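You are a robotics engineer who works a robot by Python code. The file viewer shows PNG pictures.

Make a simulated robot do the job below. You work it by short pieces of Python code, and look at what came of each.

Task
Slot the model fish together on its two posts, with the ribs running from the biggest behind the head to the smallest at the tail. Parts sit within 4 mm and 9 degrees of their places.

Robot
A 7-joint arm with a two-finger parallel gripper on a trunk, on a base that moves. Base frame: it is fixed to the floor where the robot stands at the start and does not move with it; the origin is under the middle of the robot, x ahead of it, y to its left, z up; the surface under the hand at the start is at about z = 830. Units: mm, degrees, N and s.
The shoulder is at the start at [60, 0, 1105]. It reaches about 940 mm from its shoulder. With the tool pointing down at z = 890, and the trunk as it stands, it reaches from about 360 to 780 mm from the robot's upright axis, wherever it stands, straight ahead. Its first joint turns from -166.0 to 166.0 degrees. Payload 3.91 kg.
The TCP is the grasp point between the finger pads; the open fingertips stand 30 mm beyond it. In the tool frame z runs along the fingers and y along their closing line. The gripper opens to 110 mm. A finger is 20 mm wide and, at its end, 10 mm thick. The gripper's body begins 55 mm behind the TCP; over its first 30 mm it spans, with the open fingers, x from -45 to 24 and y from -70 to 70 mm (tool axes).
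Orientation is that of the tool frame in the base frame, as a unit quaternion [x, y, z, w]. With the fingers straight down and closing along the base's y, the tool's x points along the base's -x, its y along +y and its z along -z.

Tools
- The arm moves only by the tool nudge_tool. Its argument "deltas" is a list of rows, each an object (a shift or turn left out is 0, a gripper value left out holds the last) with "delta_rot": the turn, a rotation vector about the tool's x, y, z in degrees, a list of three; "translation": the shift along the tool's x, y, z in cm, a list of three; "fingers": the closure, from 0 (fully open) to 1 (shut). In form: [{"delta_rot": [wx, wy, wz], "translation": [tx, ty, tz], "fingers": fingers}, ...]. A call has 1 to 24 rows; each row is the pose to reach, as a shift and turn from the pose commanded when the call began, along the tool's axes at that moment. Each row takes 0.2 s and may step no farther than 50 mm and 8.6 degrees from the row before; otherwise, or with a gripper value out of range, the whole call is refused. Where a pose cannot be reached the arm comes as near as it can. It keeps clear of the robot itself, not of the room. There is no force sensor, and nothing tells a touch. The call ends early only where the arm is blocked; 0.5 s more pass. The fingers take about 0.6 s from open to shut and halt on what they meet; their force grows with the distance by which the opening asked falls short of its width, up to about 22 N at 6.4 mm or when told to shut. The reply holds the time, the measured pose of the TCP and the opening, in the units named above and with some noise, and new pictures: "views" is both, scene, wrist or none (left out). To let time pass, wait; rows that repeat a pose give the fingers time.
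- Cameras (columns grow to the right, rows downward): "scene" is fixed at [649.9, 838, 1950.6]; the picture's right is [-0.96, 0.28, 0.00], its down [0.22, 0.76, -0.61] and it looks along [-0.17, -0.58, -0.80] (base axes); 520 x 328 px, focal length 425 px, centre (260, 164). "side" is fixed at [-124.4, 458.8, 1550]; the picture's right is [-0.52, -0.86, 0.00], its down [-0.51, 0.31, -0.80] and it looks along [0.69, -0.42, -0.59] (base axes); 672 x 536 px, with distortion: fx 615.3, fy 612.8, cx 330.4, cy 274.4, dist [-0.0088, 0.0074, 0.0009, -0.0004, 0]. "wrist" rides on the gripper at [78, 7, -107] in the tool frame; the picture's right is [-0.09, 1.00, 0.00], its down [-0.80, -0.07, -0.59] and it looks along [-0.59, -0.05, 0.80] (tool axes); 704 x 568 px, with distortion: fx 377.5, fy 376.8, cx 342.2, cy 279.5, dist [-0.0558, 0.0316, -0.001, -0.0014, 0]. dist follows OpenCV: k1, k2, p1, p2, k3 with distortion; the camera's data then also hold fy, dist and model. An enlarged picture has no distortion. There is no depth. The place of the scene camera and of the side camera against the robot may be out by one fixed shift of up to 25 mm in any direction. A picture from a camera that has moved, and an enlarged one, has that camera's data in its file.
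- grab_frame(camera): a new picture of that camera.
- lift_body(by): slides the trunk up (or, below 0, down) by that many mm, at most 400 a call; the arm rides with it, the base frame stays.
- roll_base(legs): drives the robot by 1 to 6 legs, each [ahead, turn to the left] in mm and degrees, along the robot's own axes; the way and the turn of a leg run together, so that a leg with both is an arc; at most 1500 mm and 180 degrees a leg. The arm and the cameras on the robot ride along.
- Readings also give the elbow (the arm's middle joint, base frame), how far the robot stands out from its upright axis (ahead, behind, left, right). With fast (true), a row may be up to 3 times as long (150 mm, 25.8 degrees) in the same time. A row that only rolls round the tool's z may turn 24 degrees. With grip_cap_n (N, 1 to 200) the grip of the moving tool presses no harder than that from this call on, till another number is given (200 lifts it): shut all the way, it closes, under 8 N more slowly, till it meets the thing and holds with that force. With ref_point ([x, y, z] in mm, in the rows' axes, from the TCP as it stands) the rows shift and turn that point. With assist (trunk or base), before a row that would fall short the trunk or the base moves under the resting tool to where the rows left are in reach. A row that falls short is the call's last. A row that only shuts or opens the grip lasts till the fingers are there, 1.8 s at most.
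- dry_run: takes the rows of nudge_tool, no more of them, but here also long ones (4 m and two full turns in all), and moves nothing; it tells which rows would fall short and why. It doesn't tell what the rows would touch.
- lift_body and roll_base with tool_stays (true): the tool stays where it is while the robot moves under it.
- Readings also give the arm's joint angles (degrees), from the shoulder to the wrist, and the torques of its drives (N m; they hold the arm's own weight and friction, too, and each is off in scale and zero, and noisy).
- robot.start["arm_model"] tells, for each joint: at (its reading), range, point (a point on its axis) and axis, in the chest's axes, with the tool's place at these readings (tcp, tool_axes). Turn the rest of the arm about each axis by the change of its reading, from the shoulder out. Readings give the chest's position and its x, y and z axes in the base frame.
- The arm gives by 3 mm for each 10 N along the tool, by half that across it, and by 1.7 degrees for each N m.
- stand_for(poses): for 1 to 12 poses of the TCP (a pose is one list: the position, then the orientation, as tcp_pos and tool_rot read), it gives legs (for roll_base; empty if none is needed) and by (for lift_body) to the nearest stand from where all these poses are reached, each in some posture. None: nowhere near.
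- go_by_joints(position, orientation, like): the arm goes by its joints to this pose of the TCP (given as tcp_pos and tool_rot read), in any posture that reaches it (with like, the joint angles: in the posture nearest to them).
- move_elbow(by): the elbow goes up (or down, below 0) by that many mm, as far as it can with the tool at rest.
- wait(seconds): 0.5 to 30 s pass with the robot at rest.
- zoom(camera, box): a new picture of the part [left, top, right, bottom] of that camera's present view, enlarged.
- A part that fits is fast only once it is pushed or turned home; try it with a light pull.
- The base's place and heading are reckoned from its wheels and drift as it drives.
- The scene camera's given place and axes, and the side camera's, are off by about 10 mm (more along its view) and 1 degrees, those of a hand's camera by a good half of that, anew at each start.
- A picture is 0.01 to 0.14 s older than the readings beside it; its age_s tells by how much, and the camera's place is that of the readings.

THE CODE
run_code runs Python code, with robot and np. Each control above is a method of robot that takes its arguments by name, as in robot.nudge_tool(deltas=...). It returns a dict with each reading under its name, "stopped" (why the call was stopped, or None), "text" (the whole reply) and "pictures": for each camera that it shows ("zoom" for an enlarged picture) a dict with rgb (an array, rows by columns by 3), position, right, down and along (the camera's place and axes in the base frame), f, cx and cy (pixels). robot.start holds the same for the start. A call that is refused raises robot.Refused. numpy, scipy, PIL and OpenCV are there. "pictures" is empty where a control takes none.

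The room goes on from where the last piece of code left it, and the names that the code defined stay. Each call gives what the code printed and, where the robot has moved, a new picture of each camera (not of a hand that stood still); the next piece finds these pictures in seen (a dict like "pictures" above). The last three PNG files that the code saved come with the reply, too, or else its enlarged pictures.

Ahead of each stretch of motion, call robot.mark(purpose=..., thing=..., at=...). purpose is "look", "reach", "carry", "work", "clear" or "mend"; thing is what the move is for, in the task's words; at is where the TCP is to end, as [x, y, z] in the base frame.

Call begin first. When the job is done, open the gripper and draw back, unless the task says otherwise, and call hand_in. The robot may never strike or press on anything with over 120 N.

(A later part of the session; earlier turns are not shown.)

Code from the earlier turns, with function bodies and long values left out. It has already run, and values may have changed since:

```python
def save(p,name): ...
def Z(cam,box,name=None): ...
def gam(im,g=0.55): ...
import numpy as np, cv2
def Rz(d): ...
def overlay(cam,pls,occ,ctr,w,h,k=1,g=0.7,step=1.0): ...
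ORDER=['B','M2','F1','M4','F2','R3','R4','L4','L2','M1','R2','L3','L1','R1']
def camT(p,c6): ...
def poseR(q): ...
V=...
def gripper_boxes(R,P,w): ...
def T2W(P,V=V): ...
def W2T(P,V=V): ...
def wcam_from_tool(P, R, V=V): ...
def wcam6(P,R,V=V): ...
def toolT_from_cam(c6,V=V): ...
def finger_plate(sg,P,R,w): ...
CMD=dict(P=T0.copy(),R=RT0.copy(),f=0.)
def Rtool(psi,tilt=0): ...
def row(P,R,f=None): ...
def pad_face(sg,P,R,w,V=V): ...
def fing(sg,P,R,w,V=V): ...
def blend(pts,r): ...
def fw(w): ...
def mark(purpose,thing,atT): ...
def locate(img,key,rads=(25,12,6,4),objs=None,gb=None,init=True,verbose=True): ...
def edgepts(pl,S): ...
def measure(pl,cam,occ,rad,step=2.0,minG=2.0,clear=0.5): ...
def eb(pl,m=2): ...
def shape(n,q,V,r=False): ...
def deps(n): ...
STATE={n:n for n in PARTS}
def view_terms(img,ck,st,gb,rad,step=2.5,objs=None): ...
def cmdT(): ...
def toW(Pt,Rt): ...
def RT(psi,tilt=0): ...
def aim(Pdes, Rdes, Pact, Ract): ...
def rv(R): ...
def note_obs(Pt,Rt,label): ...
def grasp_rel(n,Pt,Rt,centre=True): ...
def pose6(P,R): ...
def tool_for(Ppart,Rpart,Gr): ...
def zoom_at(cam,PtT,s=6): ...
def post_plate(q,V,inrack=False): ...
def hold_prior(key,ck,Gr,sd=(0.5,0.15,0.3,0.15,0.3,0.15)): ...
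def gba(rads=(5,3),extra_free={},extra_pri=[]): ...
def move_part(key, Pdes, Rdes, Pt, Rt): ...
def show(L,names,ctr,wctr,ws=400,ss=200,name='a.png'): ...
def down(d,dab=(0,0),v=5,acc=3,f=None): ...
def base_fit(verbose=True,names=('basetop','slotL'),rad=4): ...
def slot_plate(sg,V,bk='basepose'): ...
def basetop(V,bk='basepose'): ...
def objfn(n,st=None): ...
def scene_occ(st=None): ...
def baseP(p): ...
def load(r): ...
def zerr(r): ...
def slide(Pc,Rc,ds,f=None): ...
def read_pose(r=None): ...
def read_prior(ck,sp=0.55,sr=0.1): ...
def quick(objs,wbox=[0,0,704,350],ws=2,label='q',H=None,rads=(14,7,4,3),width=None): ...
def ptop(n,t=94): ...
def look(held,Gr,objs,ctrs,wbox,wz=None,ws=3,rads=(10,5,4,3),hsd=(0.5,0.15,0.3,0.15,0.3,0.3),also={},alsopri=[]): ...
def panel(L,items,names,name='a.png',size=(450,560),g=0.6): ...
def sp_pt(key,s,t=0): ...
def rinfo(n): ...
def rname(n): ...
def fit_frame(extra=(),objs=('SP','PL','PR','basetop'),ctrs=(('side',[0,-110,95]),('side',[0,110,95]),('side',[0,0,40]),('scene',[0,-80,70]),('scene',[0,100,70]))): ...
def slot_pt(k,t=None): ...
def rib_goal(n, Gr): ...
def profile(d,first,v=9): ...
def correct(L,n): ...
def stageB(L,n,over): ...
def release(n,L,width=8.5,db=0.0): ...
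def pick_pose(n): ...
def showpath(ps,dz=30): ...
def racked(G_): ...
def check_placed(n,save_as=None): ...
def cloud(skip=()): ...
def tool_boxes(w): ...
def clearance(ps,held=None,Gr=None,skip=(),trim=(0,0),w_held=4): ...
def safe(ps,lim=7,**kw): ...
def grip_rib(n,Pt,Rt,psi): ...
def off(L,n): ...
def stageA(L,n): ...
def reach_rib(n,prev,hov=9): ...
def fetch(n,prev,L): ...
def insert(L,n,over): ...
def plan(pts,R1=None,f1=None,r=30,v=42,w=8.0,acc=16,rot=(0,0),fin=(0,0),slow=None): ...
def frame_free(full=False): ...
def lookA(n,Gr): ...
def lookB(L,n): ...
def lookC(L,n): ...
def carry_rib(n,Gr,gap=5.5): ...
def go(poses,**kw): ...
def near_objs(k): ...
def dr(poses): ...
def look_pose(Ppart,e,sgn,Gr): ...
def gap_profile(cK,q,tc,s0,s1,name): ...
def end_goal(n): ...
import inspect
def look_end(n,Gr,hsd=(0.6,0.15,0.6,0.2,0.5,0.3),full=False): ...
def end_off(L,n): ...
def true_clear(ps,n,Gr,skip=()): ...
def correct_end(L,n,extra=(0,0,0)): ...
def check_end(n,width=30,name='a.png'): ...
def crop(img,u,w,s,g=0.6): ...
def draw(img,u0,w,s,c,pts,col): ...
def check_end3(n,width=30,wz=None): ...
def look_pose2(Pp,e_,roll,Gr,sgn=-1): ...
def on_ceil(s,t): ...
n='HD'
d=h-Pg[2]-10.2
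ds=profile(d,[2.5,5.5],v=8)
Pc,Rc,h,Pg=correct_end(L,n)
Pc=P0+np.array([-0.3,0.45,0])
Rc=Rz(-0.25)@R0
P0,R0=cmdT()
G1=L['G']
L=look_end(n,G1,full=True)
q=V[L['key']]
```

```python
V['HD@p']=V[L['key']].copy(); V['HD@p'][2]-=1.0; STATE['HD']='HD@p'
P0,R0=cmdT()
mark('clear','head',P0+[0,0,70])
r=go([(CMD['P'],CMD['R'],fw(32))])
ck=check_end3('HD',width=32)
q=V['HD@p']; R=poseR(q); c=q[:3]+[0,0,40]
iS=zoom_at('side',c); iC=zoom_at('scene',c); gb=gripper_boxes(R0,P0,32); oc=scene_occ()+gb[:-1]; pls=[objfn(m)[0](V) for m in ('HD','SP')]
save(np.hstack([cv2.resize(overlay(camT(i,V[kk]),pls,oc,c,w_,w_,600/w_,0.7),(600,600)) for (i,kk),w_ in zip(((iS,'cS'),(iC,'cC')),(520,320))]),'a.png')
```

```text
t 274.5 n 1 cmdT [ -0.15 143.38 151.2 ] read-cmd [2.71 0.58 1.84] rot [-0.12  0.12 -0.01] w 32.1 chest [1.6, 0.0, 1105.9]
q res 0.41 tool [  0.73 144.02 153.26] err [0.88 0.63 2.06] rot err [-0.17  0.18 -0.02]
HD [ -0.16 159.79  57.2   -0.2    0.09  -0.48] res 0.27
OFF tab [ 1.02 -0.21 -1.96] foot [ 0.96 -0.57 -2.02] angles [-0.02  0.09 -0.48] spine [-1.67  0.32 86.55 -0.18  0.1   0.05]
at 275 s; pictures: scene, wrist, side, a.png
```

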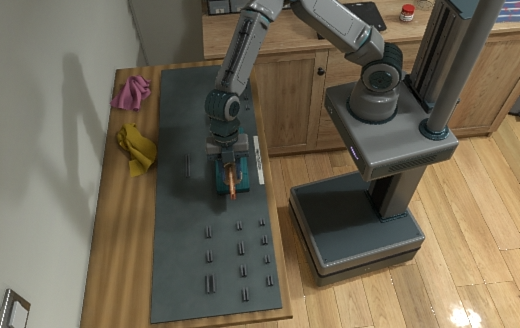

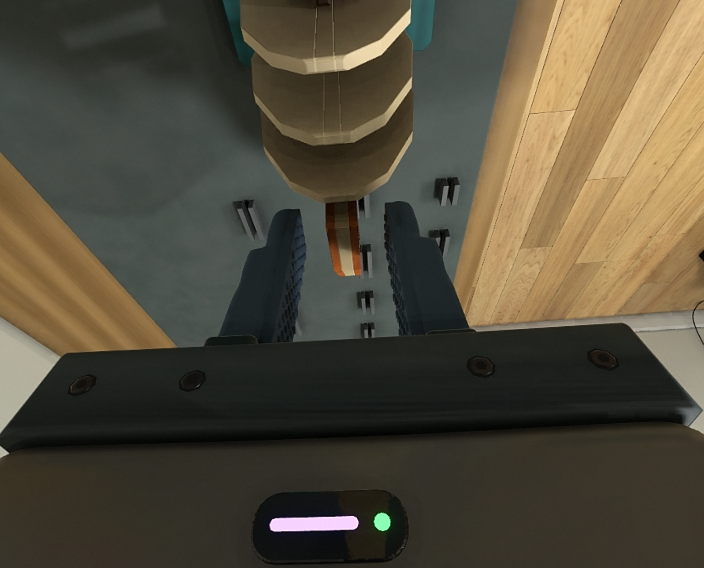

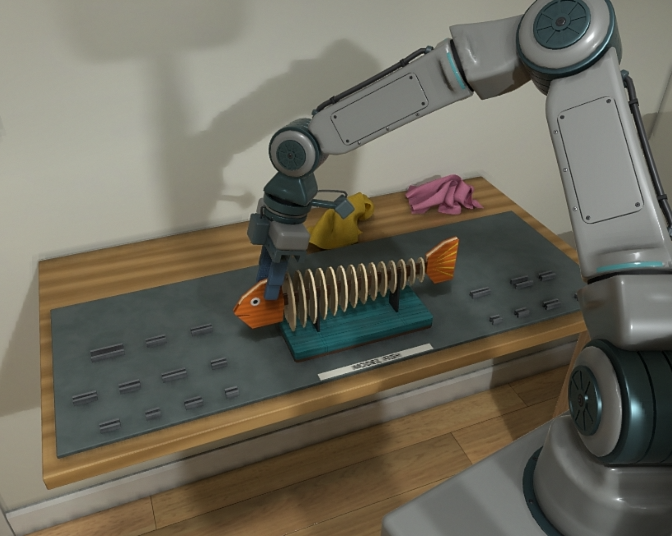

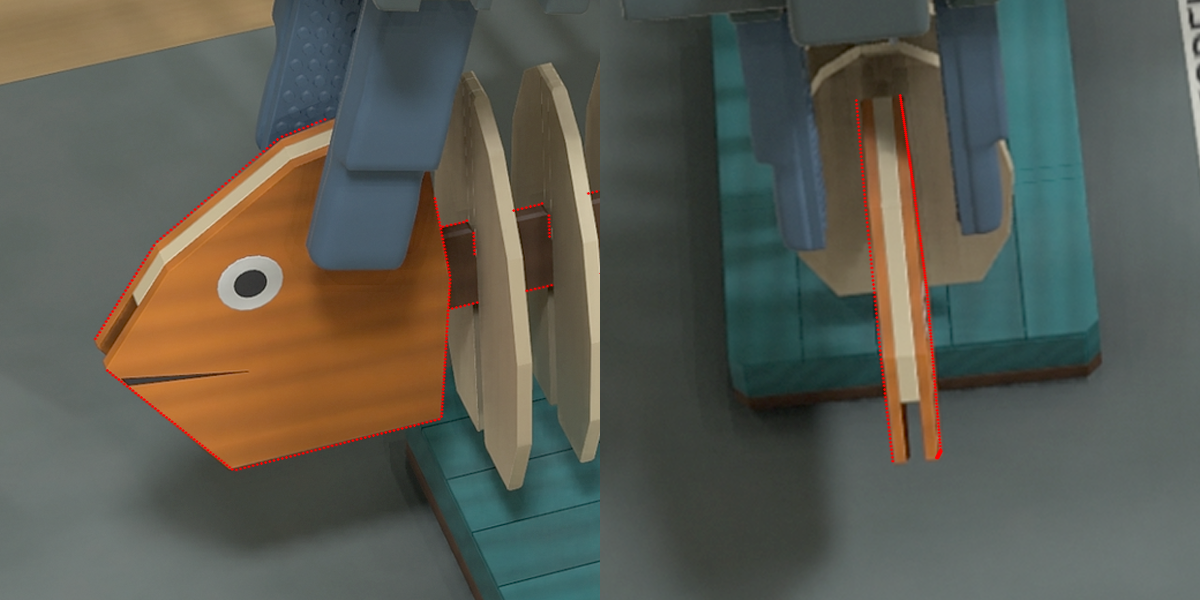

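```python
P0,R0=cmdT()
Pend=P0+[-45,0,150]
ps=plan([T2W(P0+[0,0,75]),T2W(Pend)],None,f1=0.0,r=[(35,40)],fin=(40,5),acc=14,slow=(10,8))
for P,R,f in ps: print(W2T(P).round(1),round(f,2))
fs=[CMD['f']]+[p[2] for p in ps]
ps=[(P,R,(f if abs(f-CMD['f'])*110>4 else CMD['f']) if f*110>4 else 0.0) for P,R,f in ps]
safe(ps,6)
mark('clear','head',Pend)
r=go(ps); print(r['stopped'],r['grip_width'])
Z('side',[215,200,485,400],'a.png')
```

```text
[ -0.1 143.4 156.9] 0.71
[ -0.1 143.4 165.5] 0.71
[ -0.1 143.4 184.5] 0.71
[ -2.7 143.4 215.6] 0.59
[-16.  143.4 252. ] 0.31
[-31.8 143.4 278.9] 0.09
[-41.6 143.4 295.3] 0.01
[-45.1 143.4 301.2] 0.0
   clearance {'bod': (51.8, 'B', (0, 143, 151)), 'cam': (79.6, 'R3', (0, 143, 151)), 'tip': (10.3, 'HD', (0, 143, 172)), 'fin': (10.4, 'HD', (0, 143, 156))}
t 276.5 n 8 cmdT [-45.15 143.38 301.2 ] read-cmd [ 1.05 -1.92 -2.36] rot [ 0.21 -0.06  0.29] w 109.7 chest [1.4, -0.1, 1105.0]
None 109.7
at 277 s; pictures: scene, wrist, side, a.png
```

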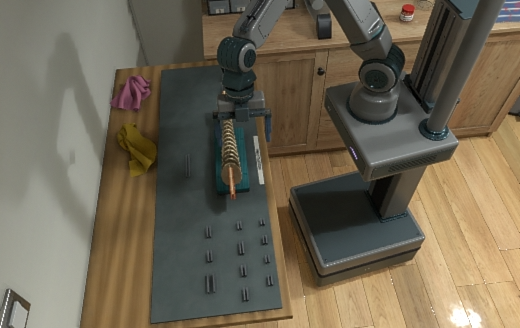

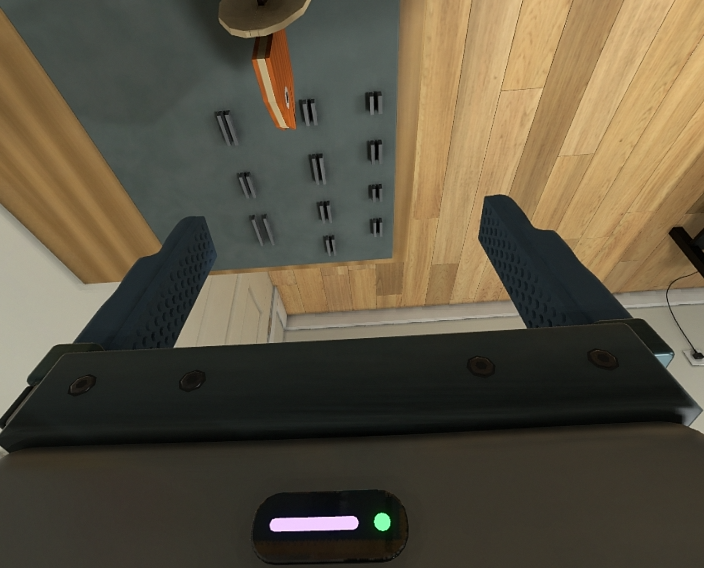

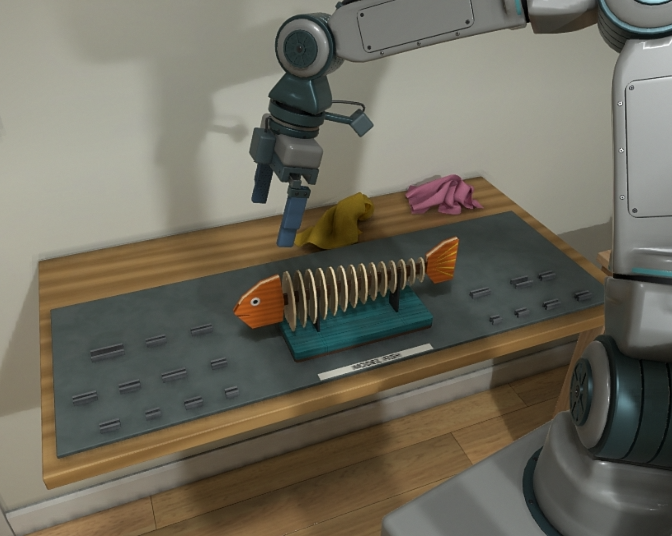

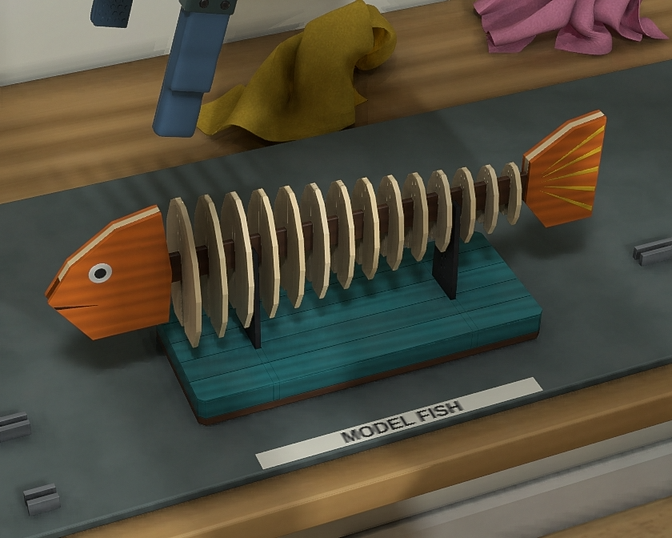

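```python
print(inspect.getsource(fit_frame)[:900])
fit_frame()
for k in ('bp1','PL@p','PR@p','SP@p'): print(k,V[k])
for m in ORDER: check_placed(m)
for m in ('HD','TL'): check_end(m,width=110)
ims=[gam(zoom_at('side',c)['rgb'],0.75) for c in ([0,140,100],[0,30,90],[0,-60,90],[0,-140,100])]
save(np.vstack([np.hstack(ims[:2]),np.hstack(ims[2:])]),'a.png')
```

```text
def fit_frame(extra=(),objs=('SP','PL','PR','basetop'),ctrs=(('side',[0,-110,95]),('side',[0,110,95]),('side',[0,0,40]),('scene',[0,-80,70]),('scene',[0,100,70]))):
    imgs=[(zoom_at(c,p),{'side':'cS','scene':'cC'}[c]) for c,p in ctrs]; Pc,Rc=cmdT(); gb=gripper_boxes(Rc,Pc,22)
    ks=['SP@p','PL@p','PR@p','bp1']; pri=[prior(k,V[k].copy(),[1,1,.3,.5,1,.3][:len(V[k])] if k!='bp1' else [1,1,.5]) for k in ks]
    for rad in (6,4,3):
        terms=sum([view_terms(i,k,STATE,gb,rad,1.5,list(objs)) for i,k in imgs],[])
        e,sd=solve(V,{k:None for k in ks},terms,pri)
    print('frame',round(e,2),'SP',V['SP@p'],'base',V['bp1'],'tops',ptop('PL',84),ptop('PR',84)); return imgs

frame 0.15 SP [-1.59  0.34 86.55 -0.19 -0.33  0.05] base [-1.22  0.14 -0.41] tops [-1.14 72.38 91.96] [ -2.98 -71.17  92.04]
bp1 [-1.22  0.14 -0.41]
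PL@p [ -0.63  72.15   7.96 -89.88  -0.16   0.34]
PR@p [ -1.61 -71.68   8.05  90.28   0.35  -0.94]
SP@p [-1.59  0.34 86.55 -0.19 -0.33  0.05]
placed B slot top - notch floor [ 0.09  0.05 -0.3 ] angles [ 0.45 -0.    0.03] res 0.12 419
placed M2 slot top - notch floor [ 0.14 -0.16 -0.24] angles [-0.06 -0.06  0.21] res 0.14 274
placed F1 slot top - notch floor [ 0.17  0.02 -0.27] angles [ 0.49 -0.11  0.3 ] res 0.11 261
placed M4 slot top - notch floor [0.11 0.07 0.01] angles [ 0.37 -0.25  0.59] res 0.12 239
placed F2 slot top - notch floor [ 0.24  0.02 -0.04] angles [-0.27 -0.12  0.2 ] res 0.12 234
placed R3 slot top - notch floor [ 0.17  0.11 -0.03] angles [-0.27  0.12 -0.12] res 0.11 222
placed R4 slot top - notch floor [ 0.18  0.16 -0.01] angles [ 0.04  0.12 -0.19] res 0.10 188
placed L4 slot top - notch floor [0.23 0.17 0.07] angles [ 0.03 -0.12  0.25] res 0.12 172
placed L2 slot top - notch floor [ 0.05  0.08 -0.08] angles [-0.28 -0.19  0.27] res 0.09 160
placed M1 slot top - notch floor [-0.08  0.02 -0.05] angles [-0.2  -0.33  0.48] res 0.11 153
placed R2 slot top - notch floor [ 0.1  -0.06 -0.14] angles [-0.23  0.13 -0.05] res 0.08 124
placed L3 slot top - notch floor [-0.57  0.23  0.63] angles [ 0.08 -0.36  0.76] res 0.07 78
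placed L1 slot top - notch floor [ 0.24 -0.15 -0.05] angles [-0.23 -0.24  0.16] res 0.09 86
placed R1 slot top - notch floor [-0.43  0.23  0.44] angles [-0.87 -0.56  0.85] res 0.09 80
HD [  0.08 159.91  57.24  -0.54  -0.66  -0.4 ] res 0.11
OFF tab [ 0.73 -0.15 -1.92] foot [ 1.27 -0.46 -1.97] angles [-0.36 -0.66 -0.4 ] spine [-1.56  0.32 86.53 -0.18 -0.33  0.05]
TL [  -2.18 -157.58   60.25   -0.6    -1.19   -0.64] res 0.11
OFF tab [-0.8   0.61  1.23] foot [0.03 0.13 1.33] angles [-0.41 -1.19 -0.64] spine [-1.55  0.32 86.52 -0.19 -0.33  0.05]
at 277 s; pictures: a.png
```

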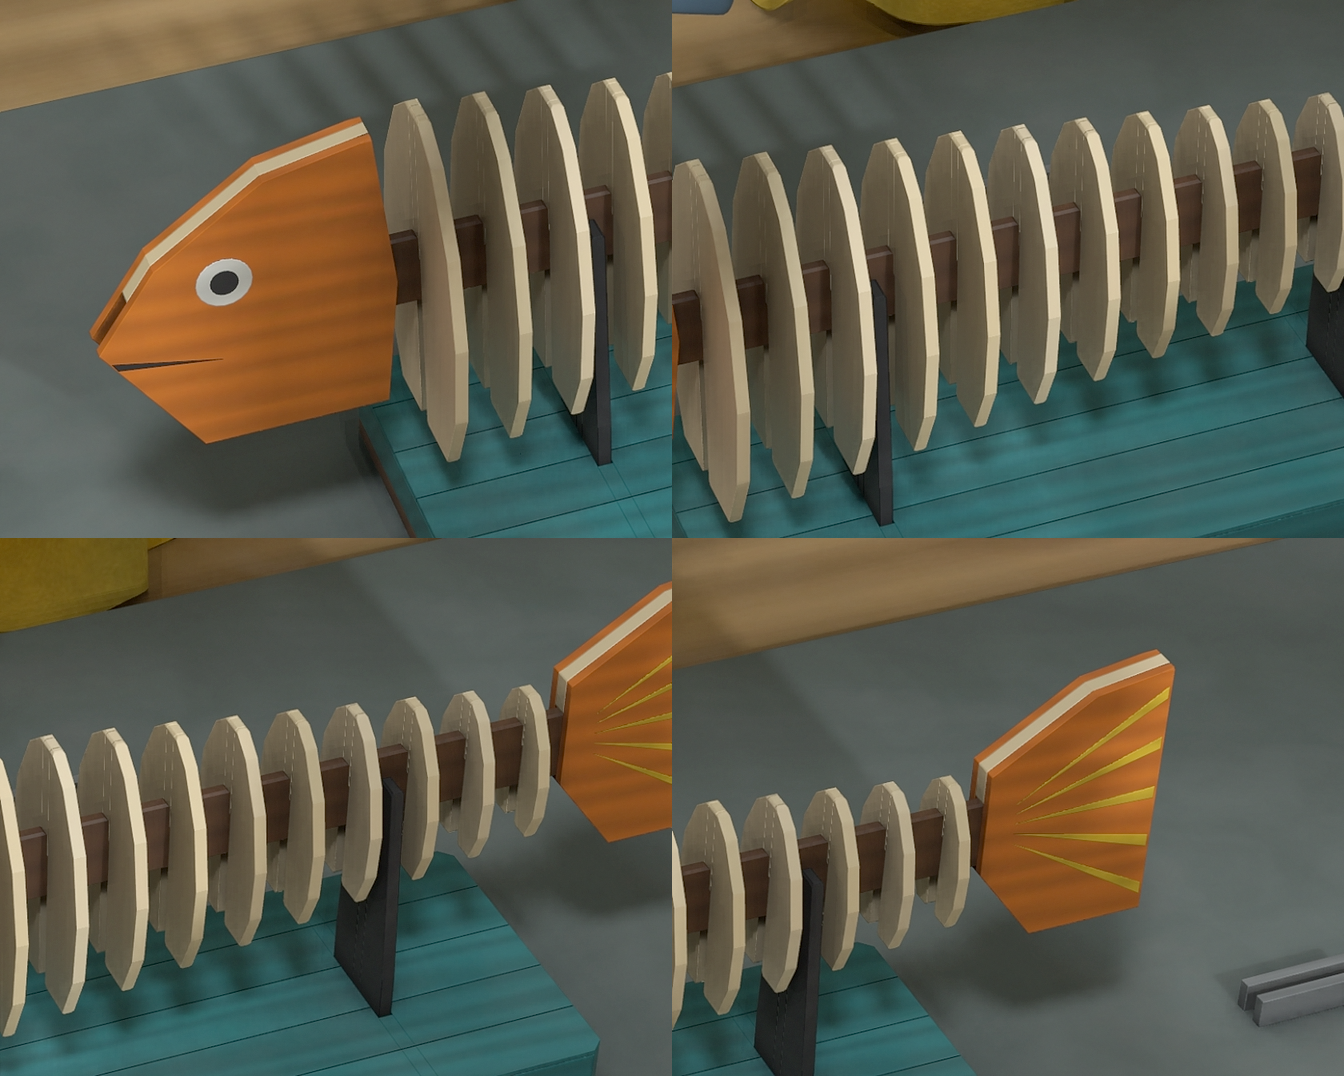

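Request:
hand_in()

```text
Handed in.
```

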